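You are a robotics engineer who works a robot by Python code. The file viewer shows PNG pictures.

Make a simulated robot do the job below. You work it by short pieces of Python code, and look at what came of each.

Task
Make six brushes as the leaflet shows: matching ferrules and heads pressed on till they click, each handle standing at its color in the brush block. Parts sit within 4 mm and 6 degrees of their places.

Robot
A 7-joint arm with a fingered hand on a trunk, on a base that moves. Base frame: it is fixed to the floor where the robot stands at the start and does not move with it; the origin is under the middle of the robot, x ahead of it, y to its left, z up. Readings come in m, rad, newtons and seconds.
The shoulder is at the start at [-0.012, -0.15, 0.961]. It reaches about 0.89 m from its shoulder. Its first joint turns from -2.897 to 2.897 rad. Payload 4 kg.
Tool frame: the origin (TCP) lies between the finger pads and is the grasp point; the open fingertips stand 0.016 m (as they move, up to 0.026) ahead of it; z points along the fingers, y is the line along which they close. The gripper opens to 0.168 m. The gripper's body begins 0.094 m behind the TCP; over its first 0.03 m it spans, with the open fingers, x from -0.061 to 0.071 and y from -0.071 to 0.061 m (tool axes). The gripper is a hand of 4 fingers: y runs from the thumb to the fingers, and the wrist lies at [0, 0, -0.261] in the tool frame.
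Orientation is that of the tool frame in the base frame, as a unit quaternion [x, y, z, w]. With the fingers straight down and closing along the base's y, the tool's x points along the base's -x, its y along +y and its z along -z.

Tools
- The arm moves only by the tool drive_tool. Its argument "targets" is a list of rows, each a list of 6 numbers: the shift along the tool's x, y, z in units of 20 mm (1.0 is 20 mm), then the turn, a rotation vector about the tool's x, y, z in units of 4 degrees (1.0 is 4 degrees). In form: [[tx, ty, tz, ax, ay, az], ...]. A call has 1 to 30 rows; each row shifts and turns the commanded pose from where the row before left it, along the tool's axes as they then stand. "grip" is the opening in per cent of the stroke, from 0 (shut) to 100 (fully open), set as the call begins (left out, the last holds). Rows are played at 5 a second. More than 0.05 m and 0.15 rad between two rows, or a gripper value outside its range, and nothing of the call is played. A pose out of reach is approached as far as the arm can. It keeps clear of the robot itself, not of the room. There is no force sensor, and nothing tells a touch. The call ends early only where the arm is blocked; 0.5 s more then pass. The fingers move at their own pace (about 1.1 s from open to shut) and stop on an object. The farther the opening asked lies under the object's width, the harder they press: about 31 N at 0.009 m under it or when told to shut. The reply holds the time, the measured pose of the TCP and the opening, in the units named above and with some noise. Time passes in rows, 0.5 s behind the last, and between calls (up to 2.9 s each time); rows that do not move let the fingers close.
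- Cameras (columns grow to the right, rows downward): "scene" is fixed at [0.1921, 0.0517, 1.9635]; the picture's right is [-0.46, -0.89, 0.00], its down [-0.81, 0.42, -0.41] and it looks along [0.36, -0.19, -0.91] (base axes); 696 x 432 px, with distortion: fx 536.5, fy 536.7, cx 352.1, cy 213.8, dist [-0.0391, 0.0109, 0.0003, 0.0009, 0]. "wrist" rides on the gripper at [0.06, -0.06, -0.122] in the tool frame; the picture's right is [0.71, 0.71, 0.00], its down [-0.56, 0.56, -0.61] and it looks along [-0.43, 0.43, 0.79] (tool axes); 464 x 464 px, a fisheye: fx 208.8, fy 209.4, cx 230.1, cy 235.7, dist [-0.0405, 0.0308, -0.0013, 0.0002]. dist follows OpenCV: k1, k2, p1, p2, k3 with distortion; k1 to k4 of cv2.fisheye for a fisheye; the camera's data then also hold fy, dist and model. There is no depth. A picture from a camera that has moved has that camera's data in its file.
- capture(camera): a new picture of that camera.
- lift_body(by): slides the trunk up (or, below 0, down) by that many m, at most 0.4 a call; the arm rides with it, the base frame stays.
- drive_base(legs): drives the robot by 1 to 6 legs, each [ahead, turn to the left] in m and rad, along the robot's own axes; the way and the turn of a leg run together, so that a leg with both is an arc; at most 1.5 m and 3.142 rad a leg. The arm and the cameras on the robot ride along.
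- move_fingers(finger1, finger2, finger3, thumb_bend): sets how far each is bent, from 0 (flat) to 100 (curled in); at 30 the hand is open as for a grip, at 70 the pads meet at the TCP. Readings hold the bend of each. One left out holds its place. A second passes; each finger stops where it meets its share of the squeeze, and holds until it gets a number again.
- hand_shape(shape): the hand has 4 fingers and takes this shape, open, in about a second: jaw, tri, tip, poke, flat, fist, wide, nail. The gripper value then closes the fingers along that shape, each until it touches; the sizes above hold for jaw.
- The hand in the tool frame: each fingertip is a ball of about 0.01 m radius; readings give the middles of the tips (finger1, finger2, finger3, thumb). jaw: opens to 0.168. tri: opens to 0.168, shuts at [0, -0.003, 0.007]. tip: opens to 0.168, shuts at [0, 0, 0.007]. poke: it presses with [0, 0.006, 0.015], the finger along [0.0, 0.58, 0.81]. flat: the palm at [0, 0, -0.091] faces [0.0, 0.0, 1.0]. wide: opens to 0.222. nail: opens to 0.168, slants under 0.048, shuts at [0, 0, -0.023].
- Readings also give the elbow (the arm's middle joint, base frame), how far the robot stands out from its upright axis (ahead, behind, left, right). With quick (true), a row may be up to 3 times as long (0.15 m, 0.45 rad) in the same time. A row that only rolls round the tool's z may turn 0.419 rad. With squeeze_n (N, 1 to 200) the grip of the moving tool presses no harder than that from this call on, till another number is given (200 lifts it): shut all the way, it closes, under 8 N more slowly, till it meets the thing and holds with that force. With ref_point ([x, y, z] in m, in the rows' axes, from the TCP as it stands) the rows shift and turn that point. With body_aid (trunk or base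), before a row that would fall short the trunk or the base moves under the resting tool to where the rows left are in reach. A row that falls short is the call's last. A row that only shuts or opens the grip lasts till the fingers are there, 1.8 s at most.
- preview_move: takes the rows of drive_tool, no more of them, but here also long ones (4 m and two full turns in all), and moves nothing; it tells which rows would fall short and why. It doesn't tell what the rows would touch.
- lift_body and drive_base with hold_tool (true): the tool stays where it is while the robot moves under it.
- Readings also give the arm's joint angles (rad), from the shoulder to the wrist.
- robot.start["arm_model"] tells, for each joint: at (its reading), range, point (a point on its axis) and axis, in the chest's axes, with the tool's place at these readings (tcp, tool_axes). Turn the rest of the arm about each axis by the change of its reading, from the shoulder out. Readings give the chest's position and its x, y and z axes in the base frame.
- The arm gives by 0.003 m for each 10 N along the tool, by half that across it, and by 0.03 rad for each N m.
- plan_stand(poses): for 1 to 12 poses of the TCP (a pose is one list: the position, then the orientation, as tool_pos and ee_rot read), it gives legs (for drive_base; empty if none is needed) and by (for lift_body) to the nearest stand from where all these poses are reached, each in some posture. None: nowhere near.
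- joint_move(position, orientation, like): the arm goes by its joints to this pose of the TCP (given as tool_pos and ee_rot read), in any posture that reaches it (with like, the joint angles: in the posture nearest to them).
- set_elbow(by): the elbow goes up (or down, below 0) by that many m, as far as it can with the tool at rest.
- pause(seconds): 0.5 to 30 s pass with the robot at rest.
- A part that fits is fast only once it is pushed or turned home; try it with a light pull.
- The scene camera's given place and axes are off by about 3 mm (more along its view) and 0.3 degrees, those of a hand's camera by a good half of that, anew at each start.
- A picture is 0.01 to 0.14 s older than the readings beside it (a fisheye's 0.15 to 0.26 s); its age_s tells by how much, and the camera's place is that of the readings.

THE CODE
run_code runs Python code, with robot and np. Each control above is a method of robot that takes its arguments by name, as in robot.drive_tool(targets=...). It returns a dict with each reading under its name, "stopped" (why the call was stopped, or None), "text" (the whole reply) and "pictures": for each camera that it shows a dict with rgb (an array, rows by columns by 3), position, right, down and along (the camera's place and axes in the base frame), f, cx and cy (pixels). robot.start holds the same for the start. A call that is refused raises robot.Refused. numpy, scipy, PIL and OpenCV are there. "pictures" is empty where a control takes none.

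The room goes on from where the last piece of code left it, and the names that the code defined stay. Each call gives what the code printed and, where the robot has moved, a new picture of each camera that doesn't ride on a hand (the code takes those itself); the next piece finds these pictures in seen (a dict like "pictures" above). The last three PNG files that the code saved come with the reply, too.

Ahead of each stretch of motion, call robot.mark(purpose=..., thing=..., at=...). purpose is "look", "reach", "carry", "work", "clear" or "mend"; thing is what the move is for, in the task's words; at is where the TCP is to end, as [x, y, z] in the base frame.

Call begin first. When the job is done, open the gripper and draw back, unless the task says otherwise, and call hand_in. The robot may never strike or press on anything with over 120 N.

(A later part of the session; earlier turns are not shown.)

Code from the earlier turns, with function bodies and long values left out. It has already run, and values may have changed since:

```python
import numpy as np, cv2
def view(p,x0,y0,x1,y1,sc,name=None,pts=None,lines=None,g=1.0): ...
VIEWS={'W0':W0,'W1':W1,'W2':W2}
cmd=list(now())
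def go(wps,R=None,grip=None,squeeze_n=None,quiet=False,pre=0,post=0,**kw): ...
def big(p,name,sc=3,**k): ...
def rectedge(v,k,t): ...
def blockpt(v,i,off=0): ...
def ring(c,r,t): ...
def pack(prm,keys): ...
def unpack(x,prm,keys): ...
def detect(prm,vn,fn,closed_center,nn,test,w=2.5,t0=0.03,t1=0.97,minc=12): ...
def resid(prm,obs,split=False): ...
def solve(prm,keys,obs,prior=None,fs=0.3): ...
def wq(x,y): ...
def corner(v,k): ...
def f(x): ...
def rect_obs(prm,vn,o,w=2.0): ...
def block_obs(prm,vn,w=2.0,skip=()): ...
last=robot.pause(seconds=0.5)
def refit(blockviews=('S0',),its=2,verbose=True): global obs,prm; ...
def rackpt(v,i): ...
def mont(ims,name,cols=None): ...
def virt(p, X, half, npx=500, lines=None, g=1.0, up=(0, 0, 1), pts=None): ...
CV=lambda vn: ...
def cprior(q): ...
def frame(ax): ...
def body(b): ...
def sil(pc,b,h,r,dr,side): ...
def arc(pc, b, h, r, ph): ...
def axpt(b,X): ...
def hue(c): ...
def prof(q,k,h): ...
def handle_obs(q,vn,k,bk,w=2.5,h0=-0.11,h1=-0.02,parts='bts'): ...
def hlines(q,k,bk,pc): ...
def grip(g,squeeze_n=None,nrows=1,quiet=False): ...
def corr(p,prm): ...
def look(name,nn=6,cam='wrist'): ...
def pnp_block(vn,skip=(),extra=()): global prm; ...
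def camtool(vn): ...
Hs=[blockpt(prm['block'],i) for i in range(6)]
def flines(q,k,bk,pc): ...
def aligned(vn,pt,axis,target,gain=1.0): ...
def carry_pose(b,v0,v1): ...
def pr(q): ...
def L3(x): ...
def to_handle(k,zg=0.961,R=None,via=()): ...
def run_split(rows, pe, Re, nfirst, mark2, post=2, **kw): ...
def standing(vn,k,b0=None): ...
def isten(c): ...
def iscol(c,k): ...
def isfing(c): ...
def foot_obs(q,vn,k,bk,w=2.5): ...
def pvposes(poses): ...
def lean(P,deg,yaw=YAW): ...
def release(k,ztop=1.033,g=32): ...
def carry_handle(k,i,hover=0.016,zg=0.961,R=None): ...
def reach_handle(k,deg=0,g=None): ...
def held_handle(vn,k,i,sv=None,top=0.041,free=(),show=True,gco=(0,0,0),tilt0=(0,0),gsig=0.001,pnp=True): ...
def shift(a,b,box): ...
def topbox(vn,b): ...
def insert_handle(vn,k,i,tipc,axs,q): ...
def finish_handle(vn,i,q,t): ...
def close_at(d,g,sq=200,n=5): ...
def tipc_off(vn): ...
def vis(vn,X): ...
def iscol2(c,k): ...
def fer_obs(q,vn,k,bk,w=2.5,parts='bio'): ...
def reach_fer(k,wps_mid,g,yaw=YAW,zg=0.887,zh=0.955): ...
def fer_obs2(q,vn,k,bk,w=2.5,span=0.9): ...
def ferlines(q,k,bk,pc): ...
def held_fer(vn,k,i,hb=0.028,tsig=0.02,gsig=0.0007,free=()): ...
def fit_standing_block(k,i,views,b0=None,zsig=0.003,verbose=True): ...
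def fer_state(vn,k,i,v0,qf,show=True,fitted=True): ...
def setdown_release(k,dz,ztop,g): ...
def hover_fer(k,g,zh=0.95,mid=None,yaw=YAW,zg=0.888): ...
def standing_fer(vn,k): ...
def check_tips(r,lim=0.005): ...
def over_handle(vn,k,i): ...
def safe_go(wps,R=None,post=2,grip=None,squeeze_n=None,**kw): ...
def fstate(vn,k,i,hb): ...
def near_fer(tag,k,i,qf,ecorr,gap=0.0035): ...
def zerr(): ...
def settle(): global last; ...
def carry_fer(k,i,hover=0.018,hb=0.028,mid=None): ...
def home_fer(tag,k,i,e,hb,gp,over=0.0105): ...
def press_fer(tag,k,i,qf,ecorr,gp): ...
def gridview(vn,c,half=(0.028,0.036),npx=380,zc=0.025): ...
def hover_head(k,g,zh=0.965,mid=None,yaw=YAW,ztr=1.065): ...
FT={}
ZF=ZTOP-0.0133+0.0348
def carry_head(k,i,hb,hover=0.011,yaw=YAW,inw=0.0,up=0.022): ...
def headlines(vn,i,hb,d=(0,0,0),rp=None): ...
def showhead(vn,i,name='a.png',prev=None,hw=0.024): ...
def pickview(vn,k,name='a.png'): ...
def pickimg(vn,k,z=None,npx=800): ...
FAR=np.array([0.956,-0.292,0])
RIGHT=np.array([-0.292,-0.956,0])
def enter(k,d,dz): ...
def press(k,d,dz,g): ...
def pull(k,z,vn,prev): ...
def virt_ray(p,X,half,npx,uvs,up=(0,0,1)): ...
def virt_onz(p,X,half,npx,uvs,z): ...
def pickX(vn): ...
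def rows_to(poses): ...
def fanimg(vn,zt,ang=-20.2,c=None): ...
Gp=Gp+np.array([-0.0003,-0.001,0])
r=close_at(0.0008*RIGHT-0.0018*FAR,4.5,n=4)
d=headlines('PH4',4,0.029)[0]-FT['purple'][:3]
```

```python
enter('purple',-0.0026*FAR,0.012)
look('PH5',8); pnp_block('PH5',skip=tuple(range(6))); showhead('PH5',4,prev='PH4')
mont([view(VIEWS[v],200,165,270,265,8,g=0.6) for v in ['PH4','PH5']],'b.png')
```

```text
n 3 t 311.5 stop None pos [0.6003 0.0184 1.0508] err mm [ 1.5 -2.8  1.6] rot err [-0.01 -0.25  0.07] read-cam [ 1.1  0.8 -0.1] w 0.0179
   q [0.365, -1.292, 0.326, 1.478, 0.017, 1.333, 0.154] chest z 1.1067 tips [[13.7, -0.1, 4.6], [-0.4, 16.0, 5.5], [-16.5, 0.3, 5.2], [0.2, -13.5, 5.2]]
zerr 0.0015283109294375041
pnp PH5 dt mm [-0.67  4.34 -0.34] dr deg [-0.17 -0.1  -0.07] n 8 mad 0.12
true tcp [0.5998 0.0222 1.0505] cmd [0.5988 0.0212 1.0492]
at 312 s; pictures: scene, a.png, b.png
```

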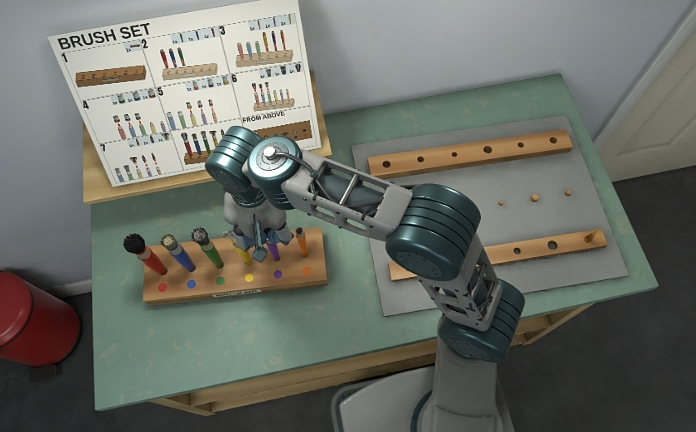

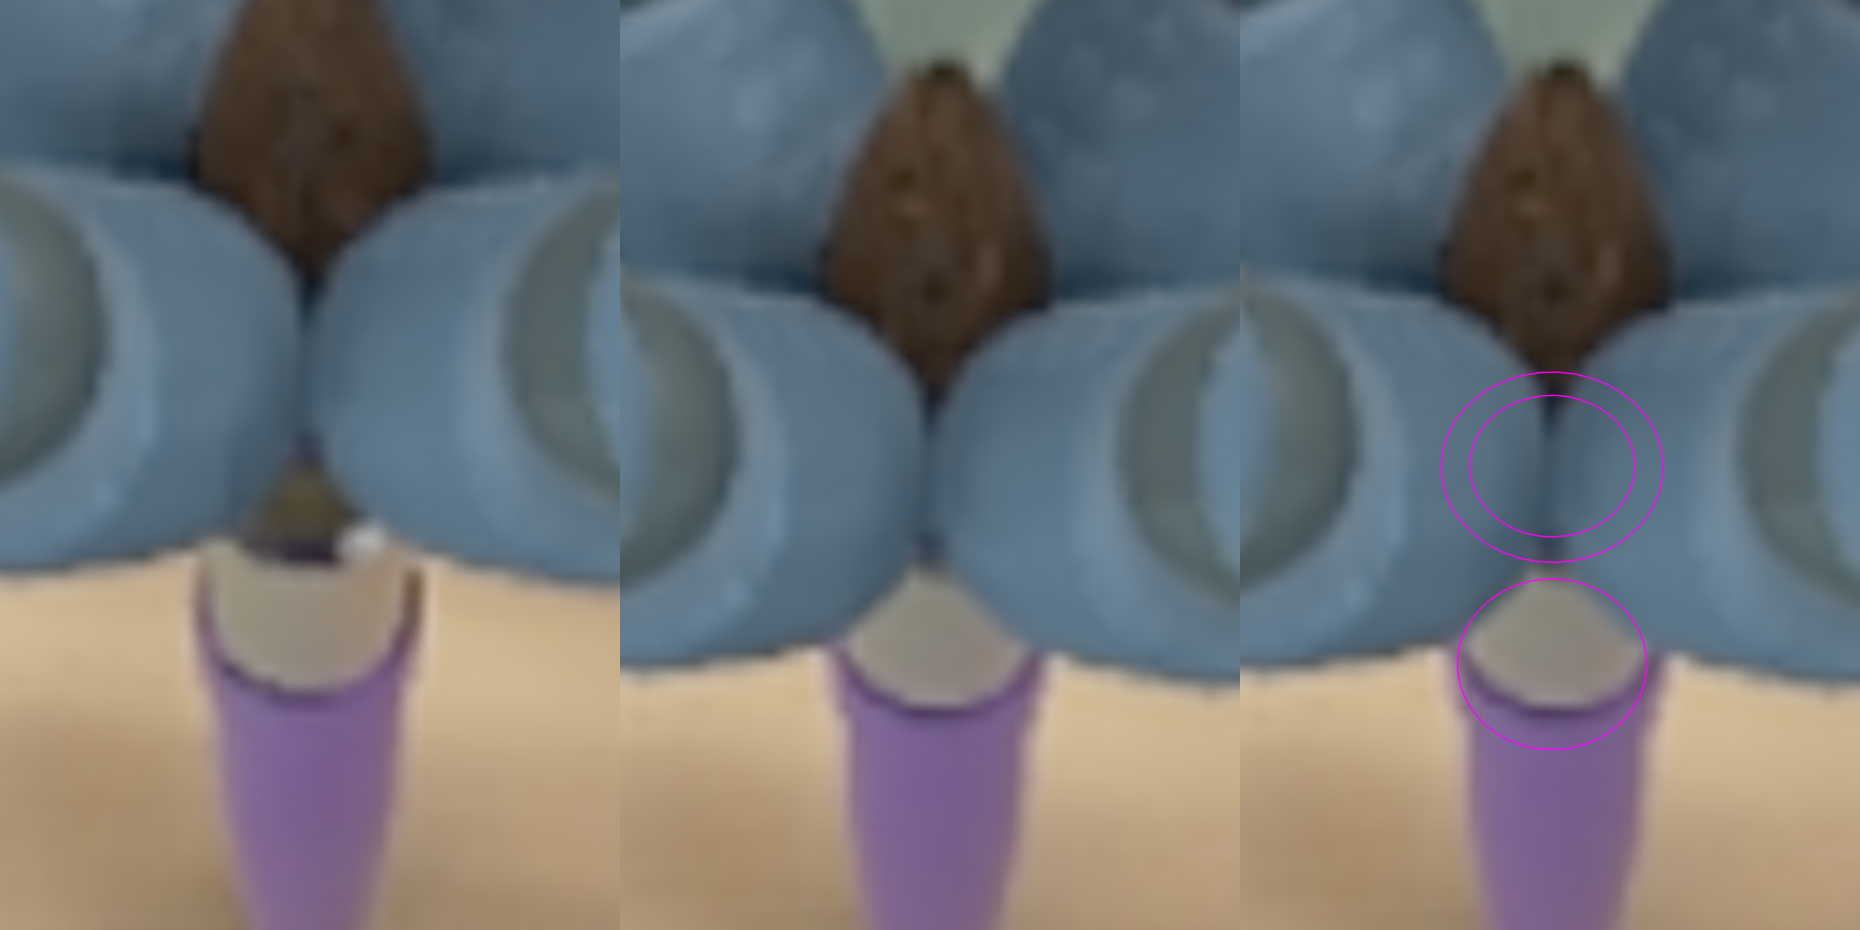

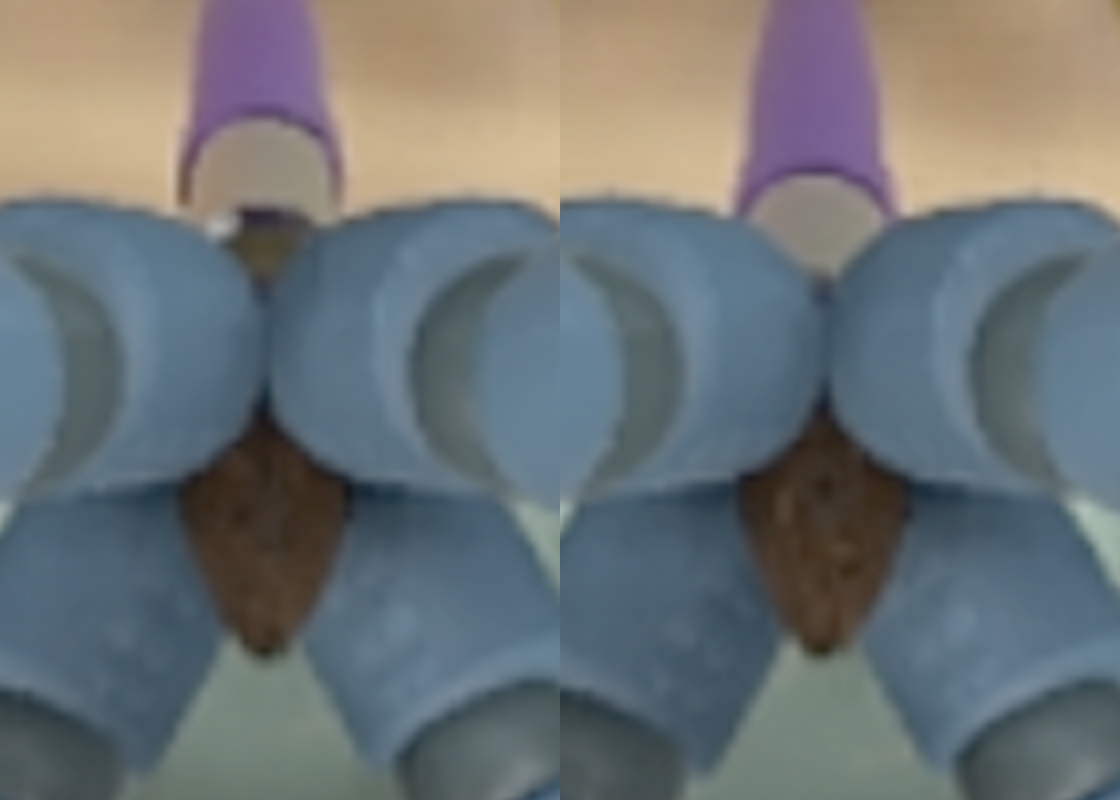

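```python
G=cmd[0]+0.0005*FAR-[0,0,0.005]
robot.mark(purpose='work',thing='purple head',at=L3(G-[0,0,0.0135]))
go([G],v=0.025,v0=0.015,v1=0.012,acc=0.2); z=zerr(); print('zerr',z)
assert z<0.0035
press('purple',np.zeros(3),0.0135,2)
look('PH6',8); pnp_block('PH6',skip=tuple(range(6))); showhead('PH6',4,prev='PH5')
mont([view(VIEWS[v],200,165,270,265,8,g=0.6) for v in ['PH5','PH6']],'b.png')
```

```text
n 2 t 312.9 stop None pos [0.6003 0.0197 1.0469] err mm [ 0.9 -1.4  2.7] rot err [-0.03 -0.42  0.05] read-cam [-0.6 -0.7 -1. ] w 0.0178
   q [0.37, -1.297, 0.328, 1.491, 0.017, 1.318, 0.154] chest z 1.1066 tips [[13.7, -0.1, 4.6], [-0.4, 16.0, 5.5], [-16.5, 0.3, 5.2], [0.2, -13.5, 5.2]]
zerr 0.002203591009503514
n 4 t 313.9 stop None pos [0.5996 0.0195 1.0439] err mm [ 0.3 -1.6 13.2] rot err [ 0.48 -0.95  0.07] read-cam [ 1.8 -0.6  0.6] w 0.0183
   q [0.377, -1.304, 0.328, 1.503, 0.024, 1.293, 0.148] chest z 1.1063 tips [[13.7, -0.1, 4.6], [-0.4, 16.0, 5.5], [-17.5, -0.4, 5.2], [0.0, -14.2, 4.5]]
zerr 0.013477270482741721
pnp PH6 dt mm [-0.25  3.69 -0.02] dr deg [-0.44 -0.03 -0.1 ] n 8 mad 0.158
true tcp [0.5994 0.0221 1.0441] cmd [0.5993 0.0211 1.0307]
at 314 s; pictures: scene, a.png, b.png
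```

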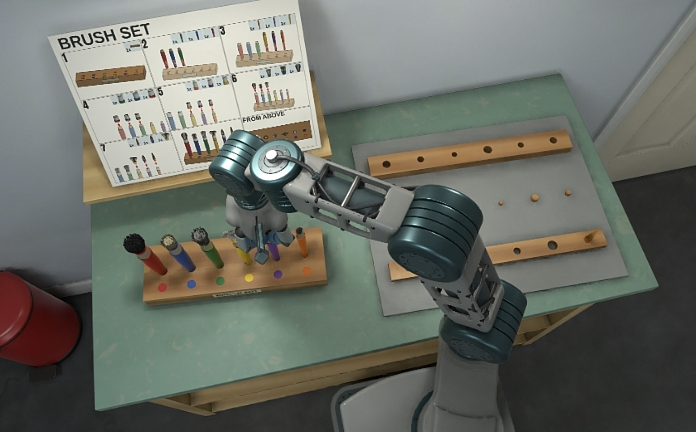

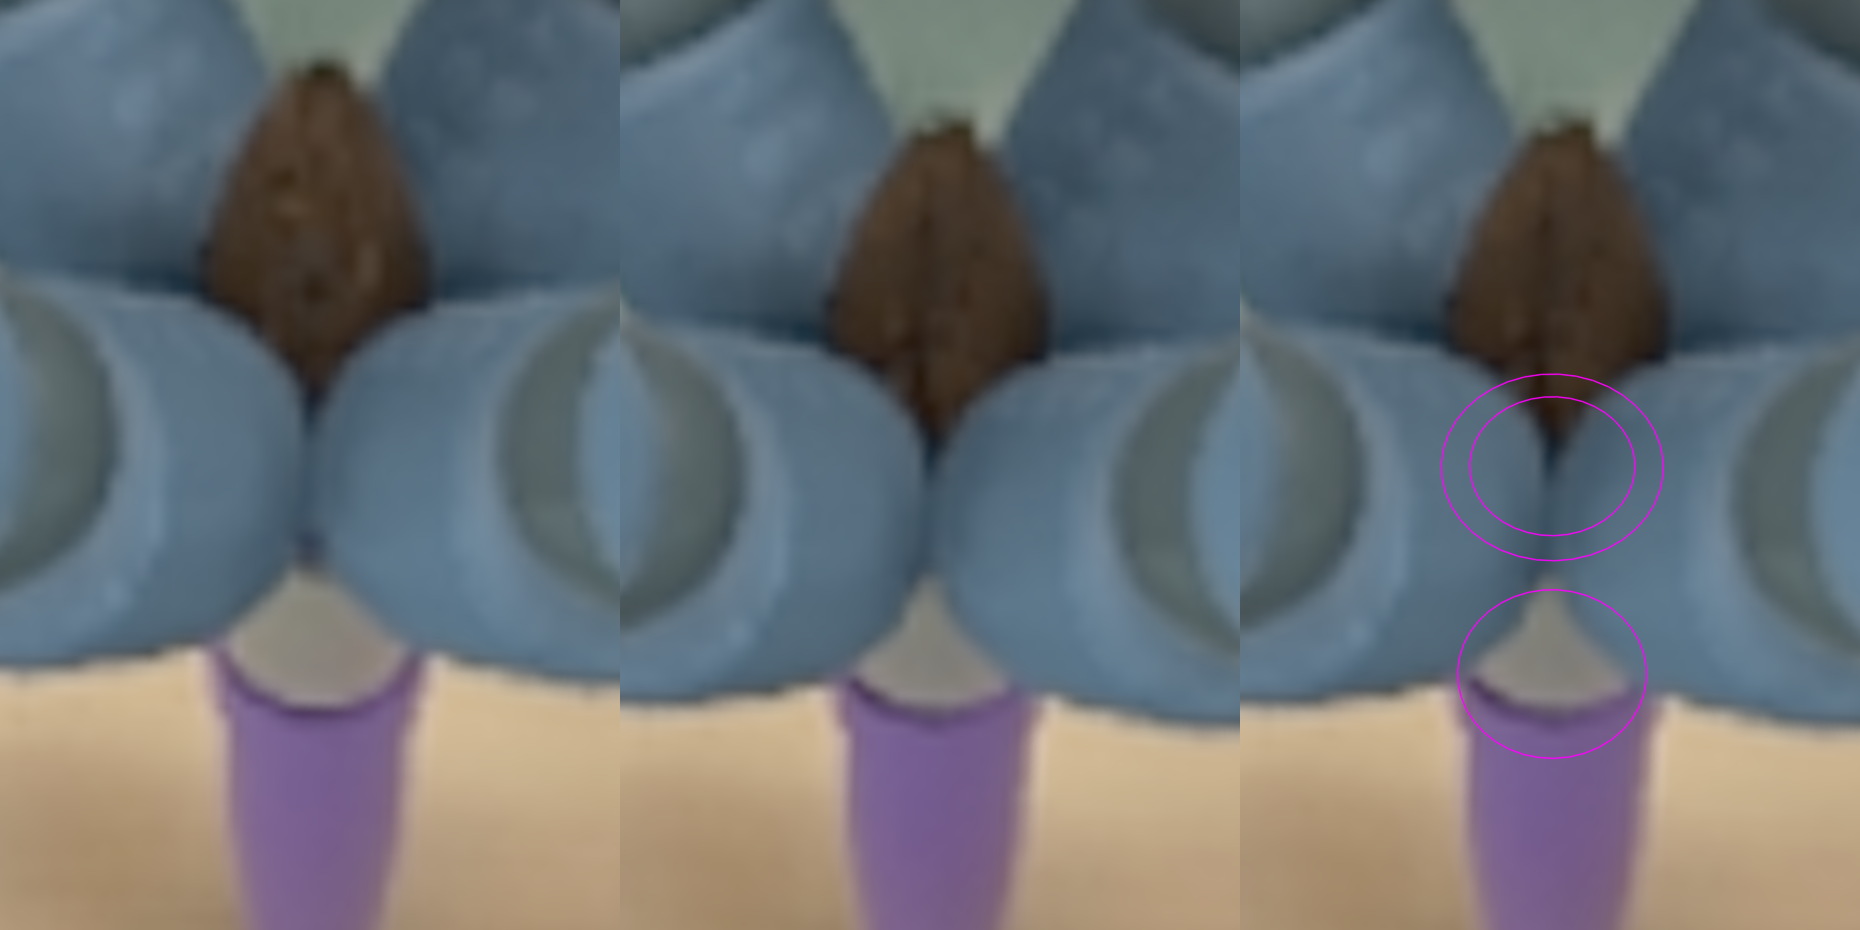

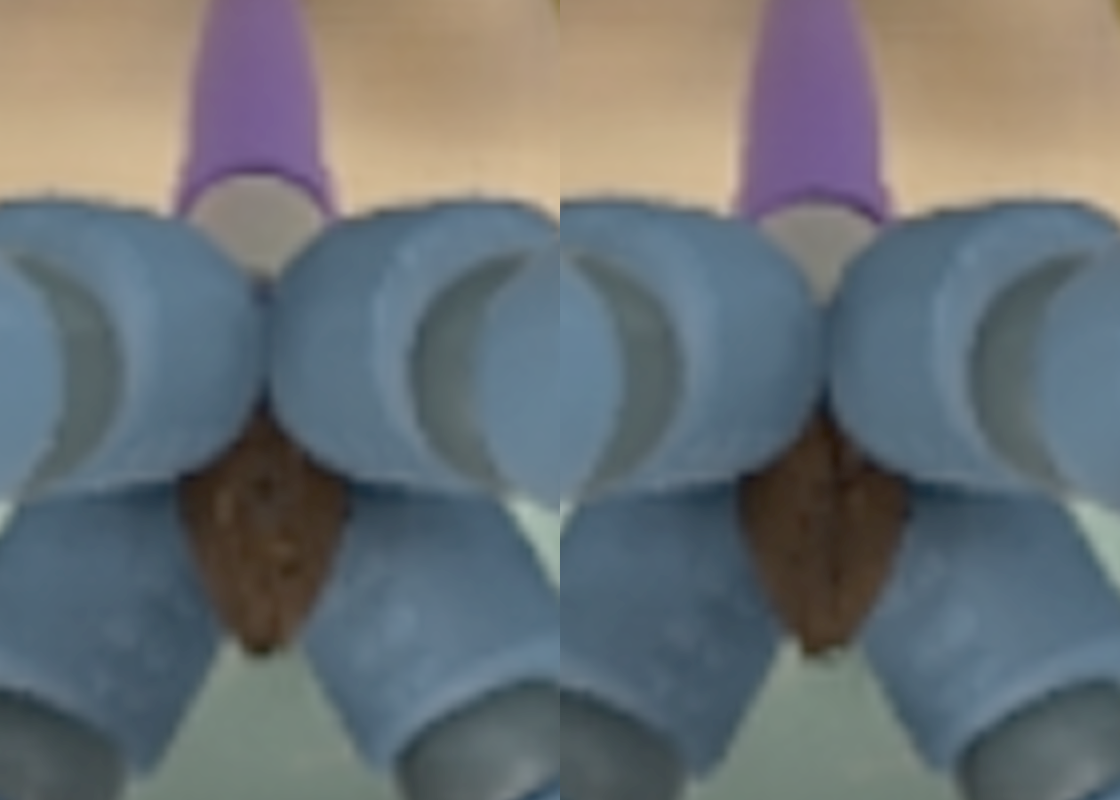

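```python
pull('purple',1.0525,'PH7','PH6')
```

```text
n 4 t 315.0 stop None pos [0.6009 0.0189 1.0527] err mm [ 1.5 -2.1  0.2] rot err [-0.12 -0.17 -0.08] read-cam [ 1.3  0.7 -0.9] w 0.0183
   q [0.358, -1.283, 0.321, 1.482, 0.021, 1.335, 0.147] chest z 1.1049 tips [[13.7, -0.1, 4.6], [-0.4, 16.0, 5.5], [-17.5, -0.4, 5.2], [0.0, -14.2, 4.5]]
zerr -0.00025650213515926445
pnp PH7 dt mm [-0.81  3.05 -1.08] dr deg [-0.14 -0.24  0.04] n 8 mad 0.096
true tcp [0.6006 0.0219 1.0519] cmd [0.5993 0.0211 1.0525]
at 316 s; pictures: scene, a.png, b.png
```

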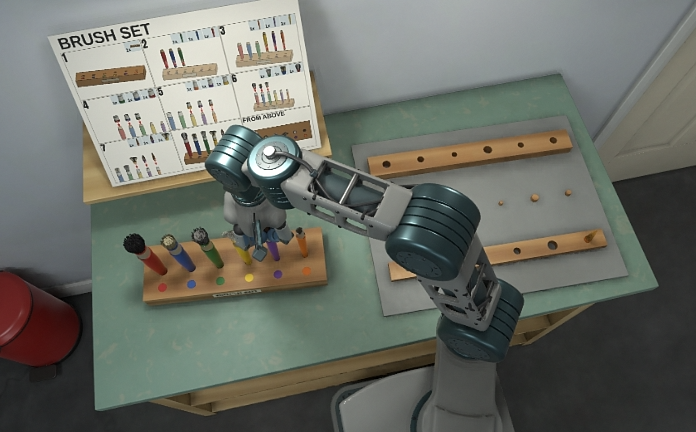

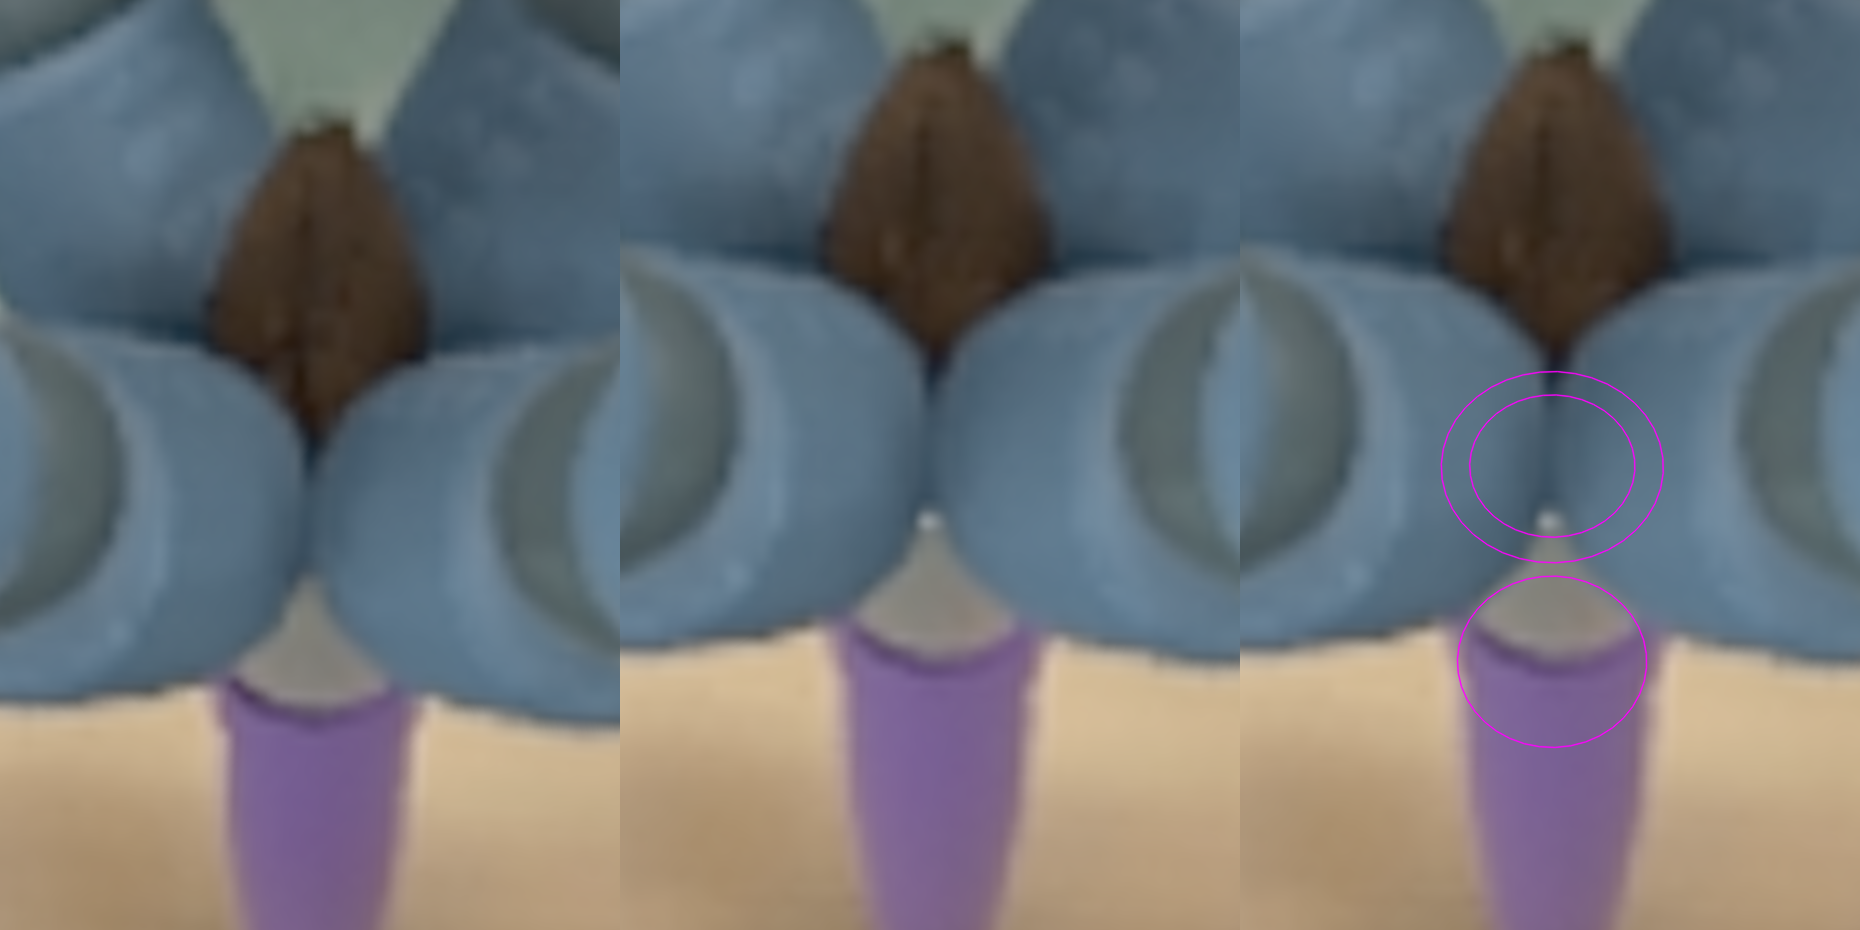

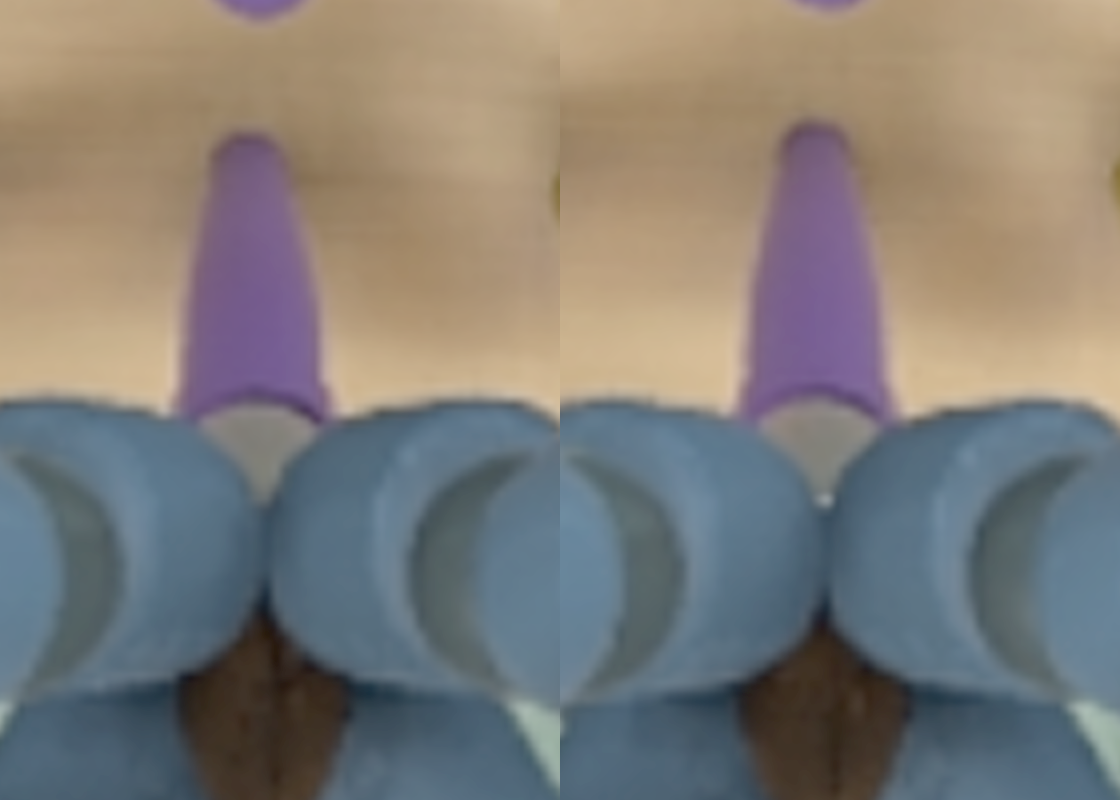

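```python
setdown_release('purple head',0.008,1.086,24); settle()
look('PH8',8); pnp_block('PH8',skip=tuple(range(6)))
p=CV('PH8'); big(p,'b.png',3)
mont([virt(p,np.r_[Hs[i][:2],ZF+0.005],(0.025,0.04),380,None,0.7) for i in range(5)],'a.png')
```

```text
pnp PH8 dt mm [-1.31  1.82  0.29] dr deg [-0.15 -0.35 -0.02] n 8 mad 0.11
at 318 s; pictures: scene, b.png, a.png
```

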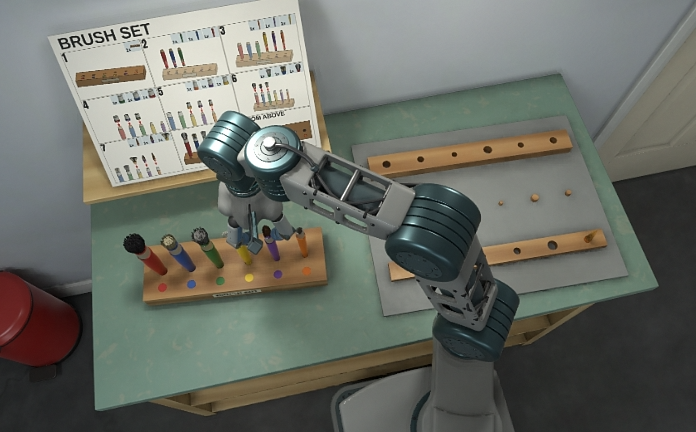

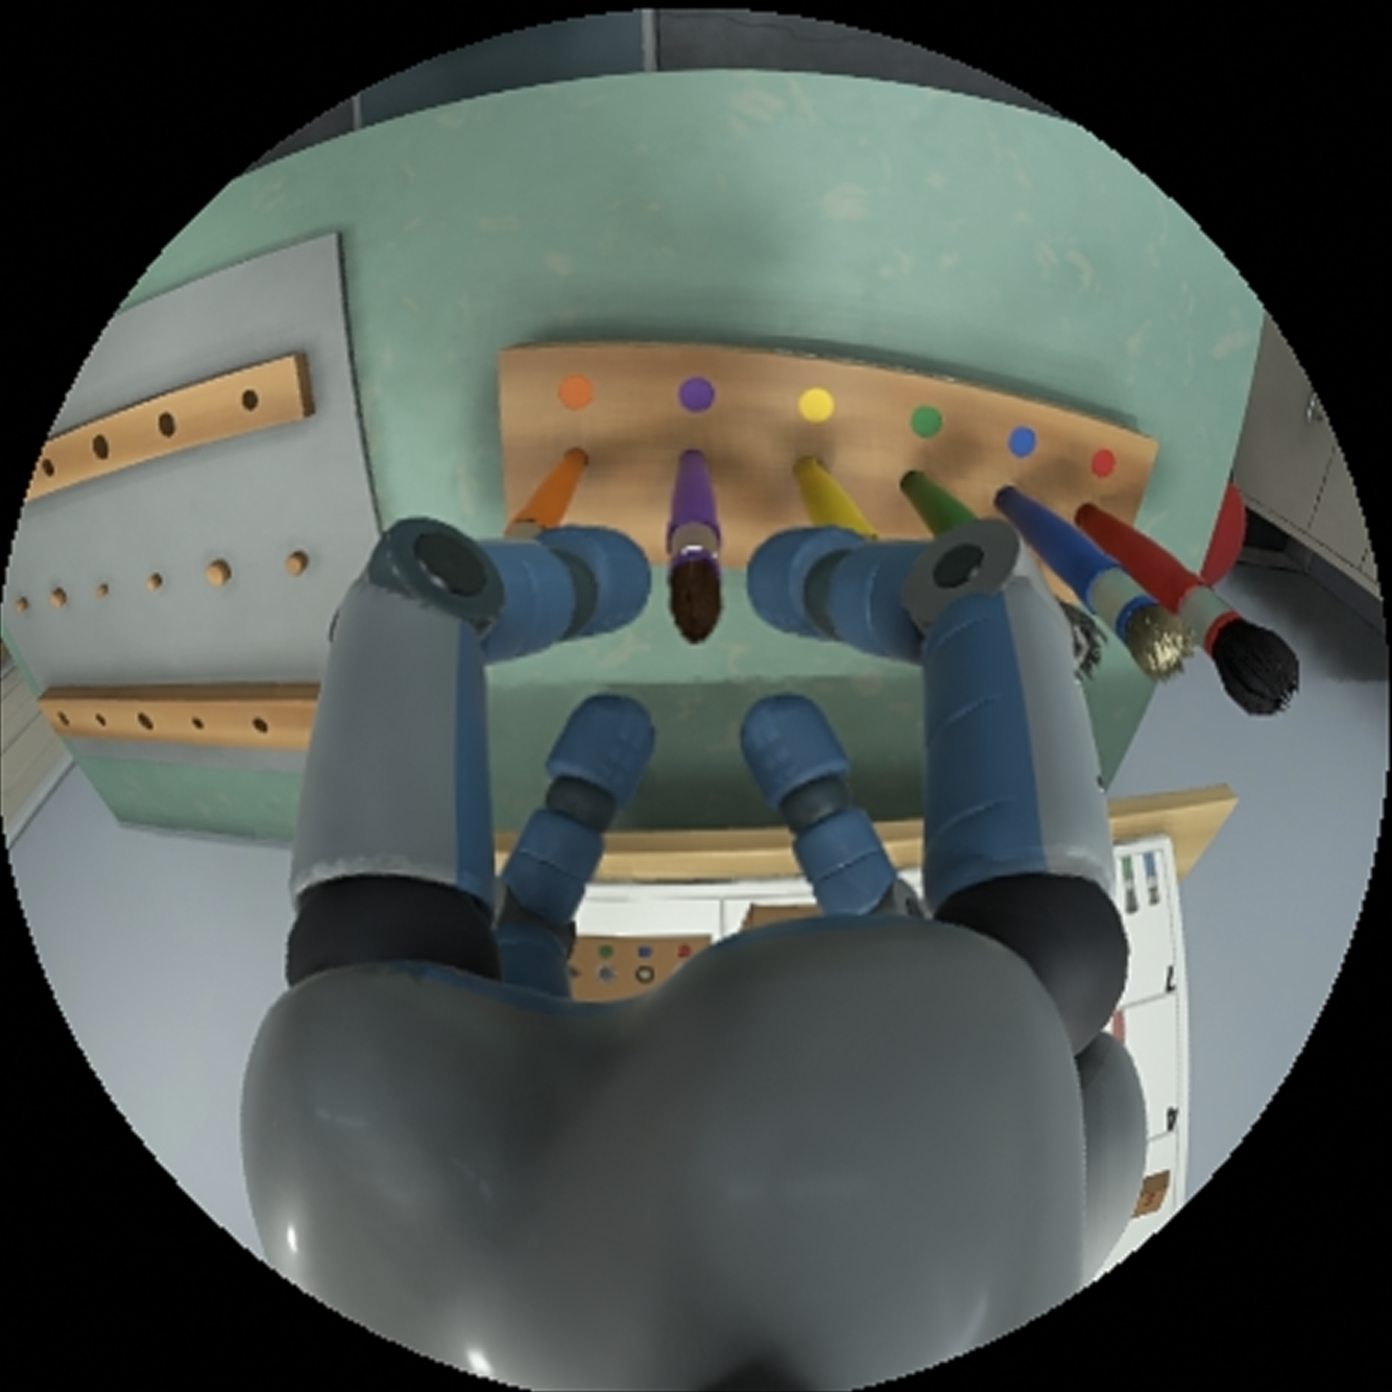

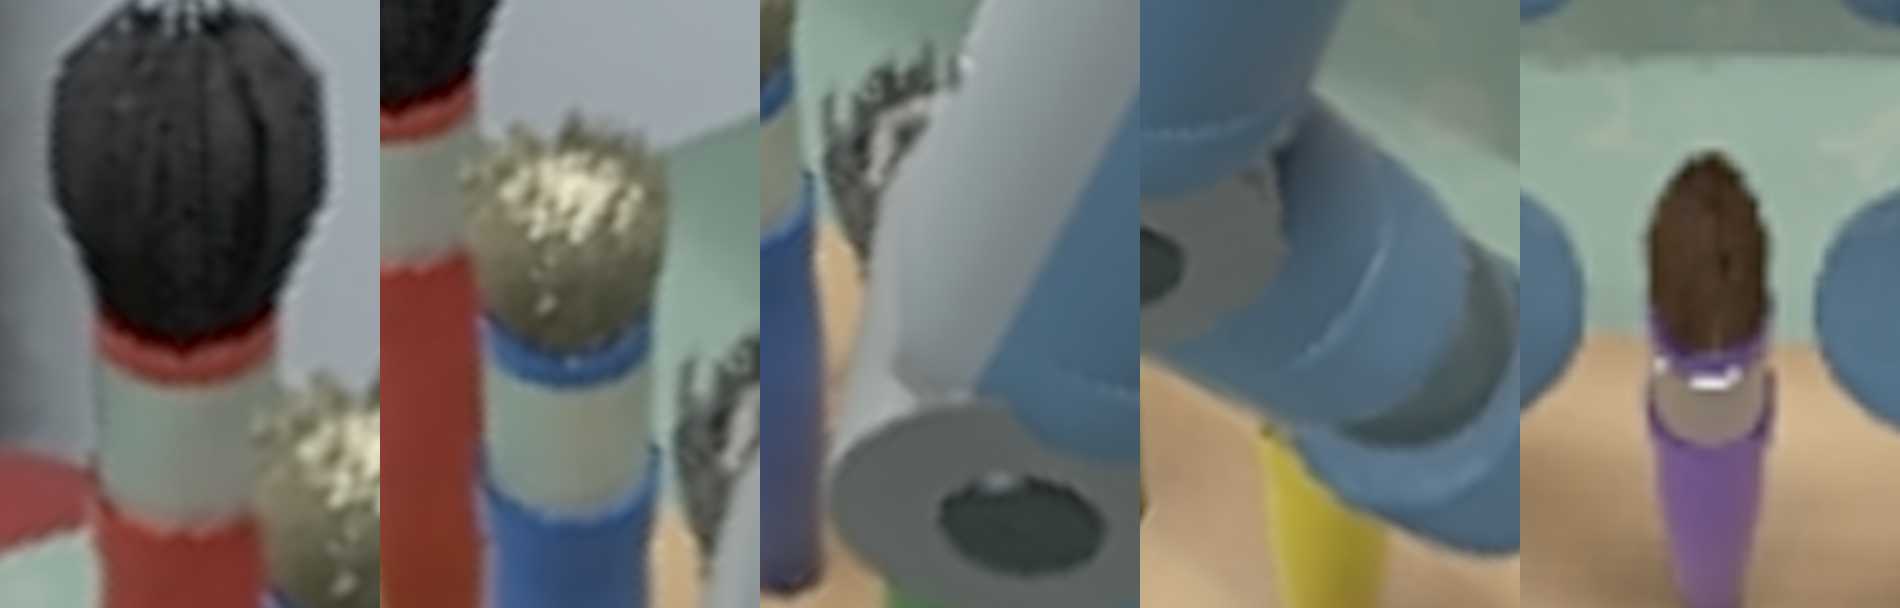

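```python
def profile_img(vn,i,c=None,hw=0.016,npx=450,g=0.7,lines=True):
    p=CV(vn); c=Hs[i][:2] if c is None else c; b=np.r_[c,0.9904,0,0]; a2=np.linspace(-np.pi/2,np.pi/2,30); ro=0.0128-0.001*i
    L=[arc(p,b,0.0116,ro,a2),arc(p,b,0.0348,ro,a2),arc(p,b,0.0348+0.0045,ro,a2)] if lines else None
    return virt(p,np.r_[c,ZF],(hw,hw*1.6),npx,L,g)
mont([profile_img('PH8',i,lines=l) for l in (False,True) for i in (0,1,4)],'a.png',3)
view(VIEWS['PH8'],215,160,248,220,20,'b.png')
```

```text
at 318 s; pictures: a.png, b.png
```

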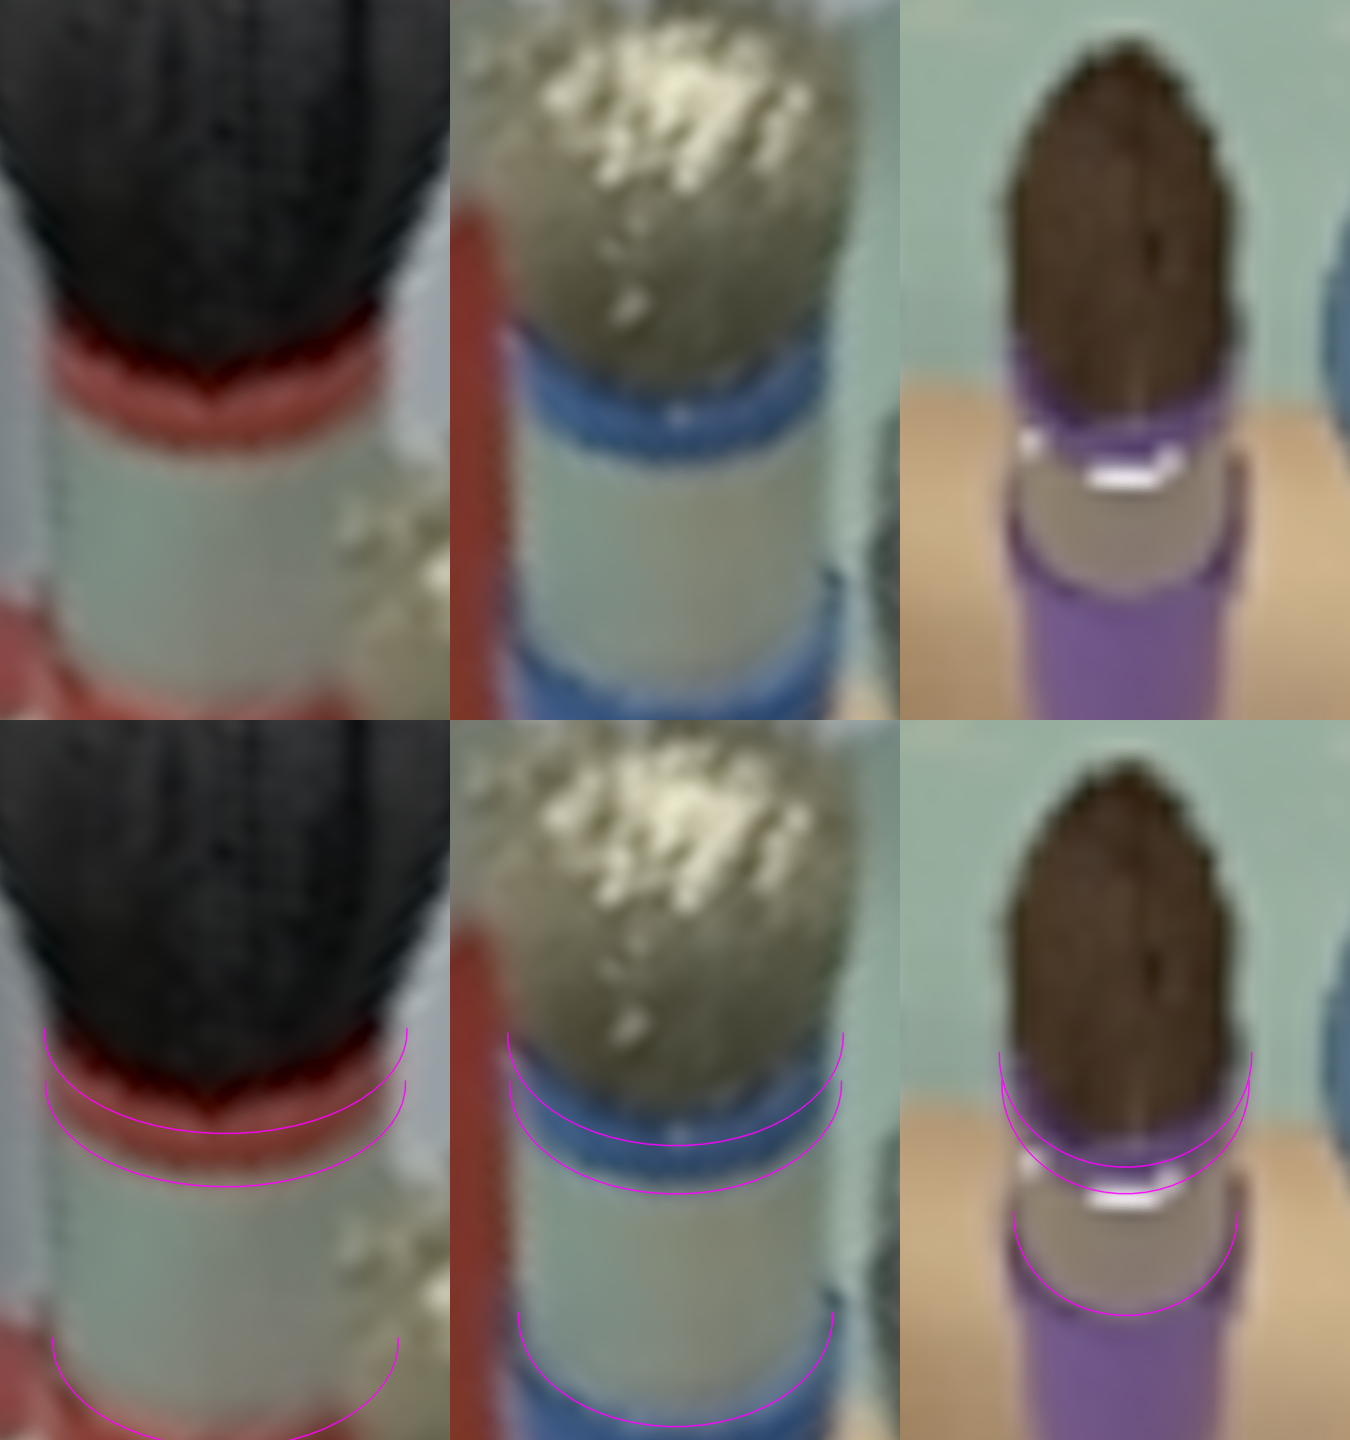

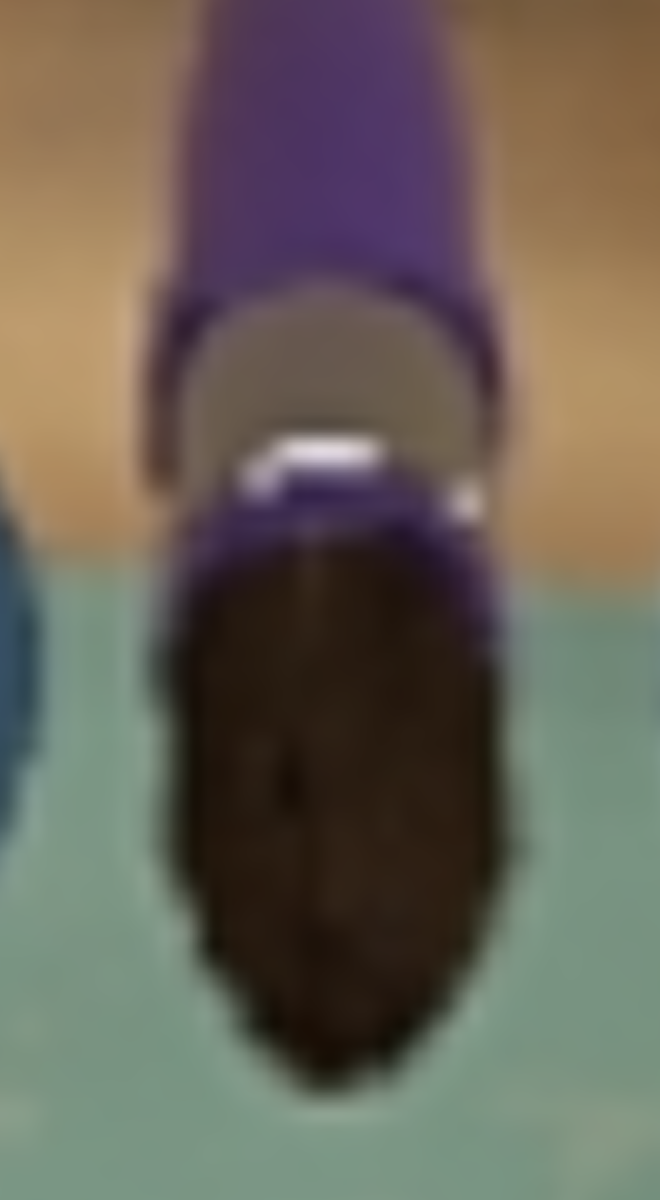

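```python
Go=hover_head('orange',23,ztr=1.07,zh=0.957)
assert abs(last['joint angles'][4])<0.1
Go=Go+np.array([-0.001,-0.0003,0])
safe_go([Go],v=0.08,v0=0.04,v1=0.015,acc=0.25,post=0); settle()
look('OH2',8); print(camtool('OH2')[0],cmd[0],last['tool_pos'])
mont([pickimg('OH2','orange'),pickimg('PH2','purple')],'a.png')
```

```text
n 19 t 322.0 stop None pos [ 0.3407 -0.6038  0.9554] err mm [ 1.4 -2.7 -1.6] rot err [-0.09 -0.19  0.04] read-cam [ 0.6 -0.2  0.1] w 0.0386
   q [1.497, -0.826, 0.356, 1.778, -0.005, 1.004, -1.426] chest z 1.1045 tips [[29.7, -0.1, 5.9], [0.1, 28.6, 5.9], [-29.0, -0.5, 7.1], [-0.2, -29.3, 6.8]]
n 5 t 323.4 stop None pos [ 0.3386 -0.6022  0.8946] err mm [ 0.4 -0.8  0.4] rot err [-0.06 -0.17  0.08] read-cam [ 2.4 -1.4 -1.6] w 0.0386
   q [1.497, -0.822, 0.475, 1.845, -0.003, 0.82, -1.429] chest z 1.1045 tips [[29.7, -0.1, 5.9], [0.1, 28.6, 5.9], [-29.0, -0.5, 7.1], [-0.2, -29.3, 6.8]]
[ 0.3392 -0.6022  0.8947] [ 0.3382 -0.6014  0.8942] [0.3414, -0.6041, 0.8942]
at 324 s; pictures: scene, a.png
```

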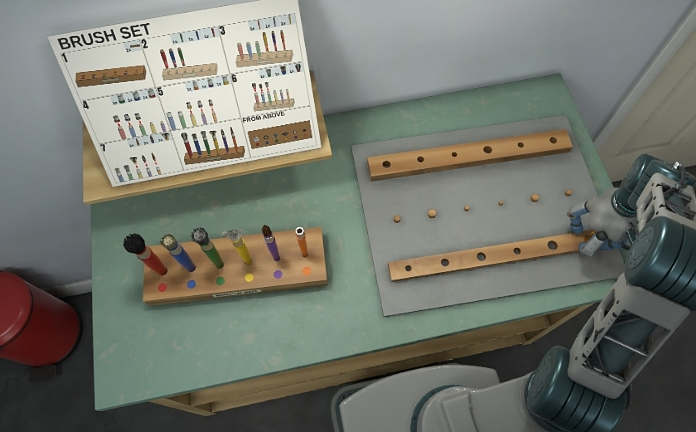

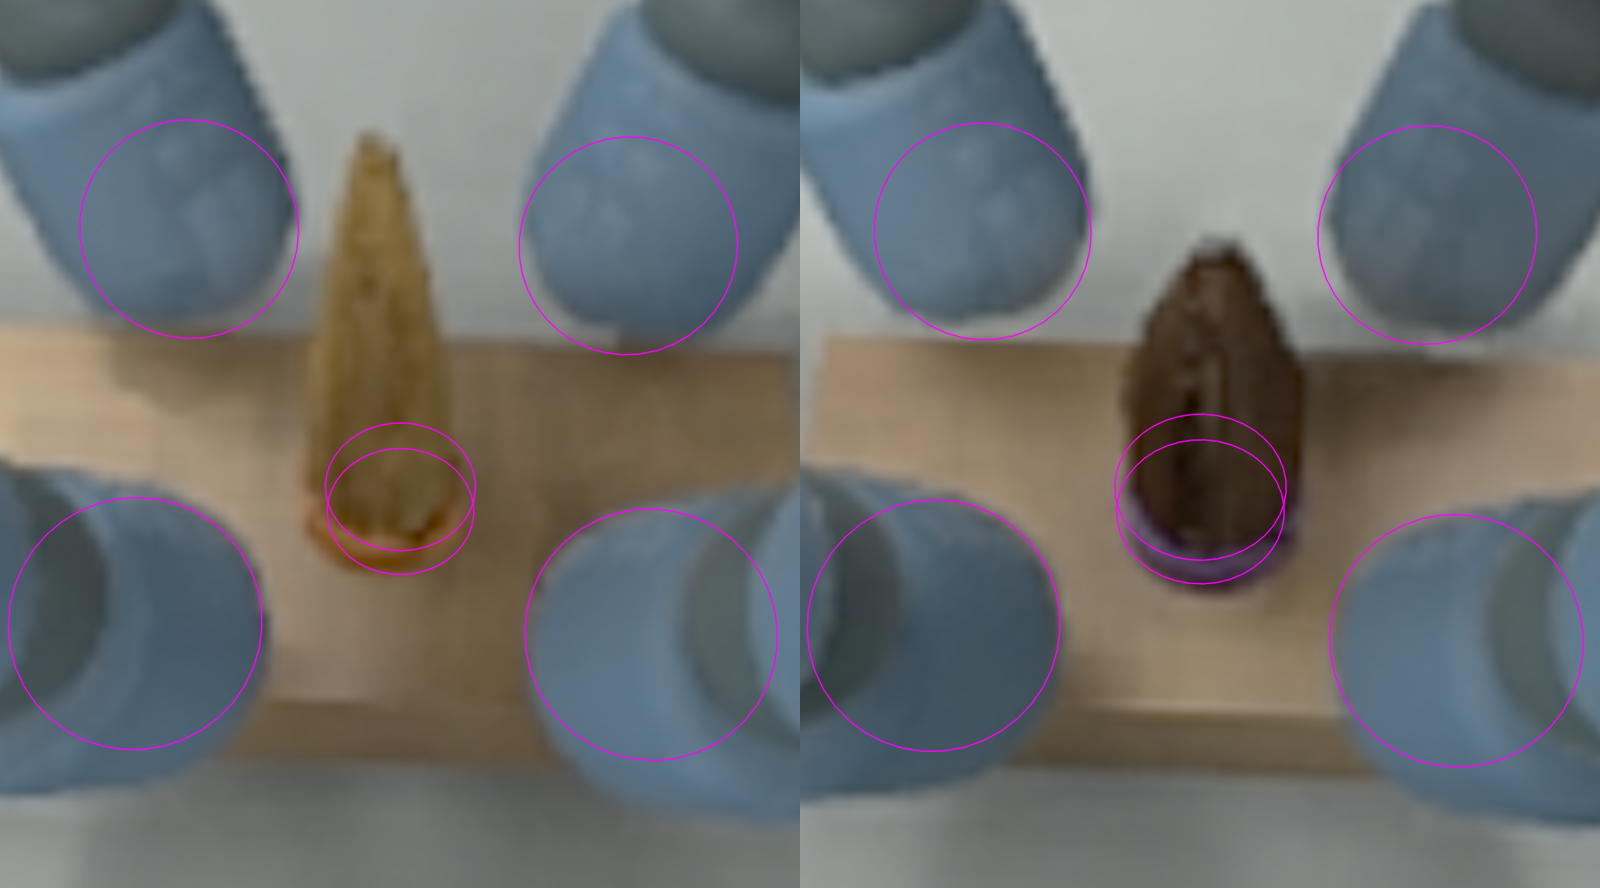

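```python
r=close_at(-0.002*RIGHT-0.0002*FAR,3.5,n=4)
look('OH3',6); mont([pickimg('OH2','orange'),pickimg('OH3','orange')],'a.png'); check_tips(r)
```

```text
n 4 t 325.2 stop None pos [ 0.3395 -0.6019  0.8938] err mm [ 0.9 -2.4 -0.4] rot err [-0.08  0.01  0.02] read-cam [ 1.2 -0.2 -1. ] w 0.0133
   q [1.497, -0.827, 0.469, 1.854, -0.002, 0.815, -1.426] chest z 1.1045 tips [[14.4, 0.0, 5.5], [0.6, 13.1, 5.3], [-12.2, -0.4, 4.8], [0.4, -11.7, 4.8]]
bend [68.0, 68.0, 69.0, 67.0]
at 325 s; pictures: scene, a.png
```

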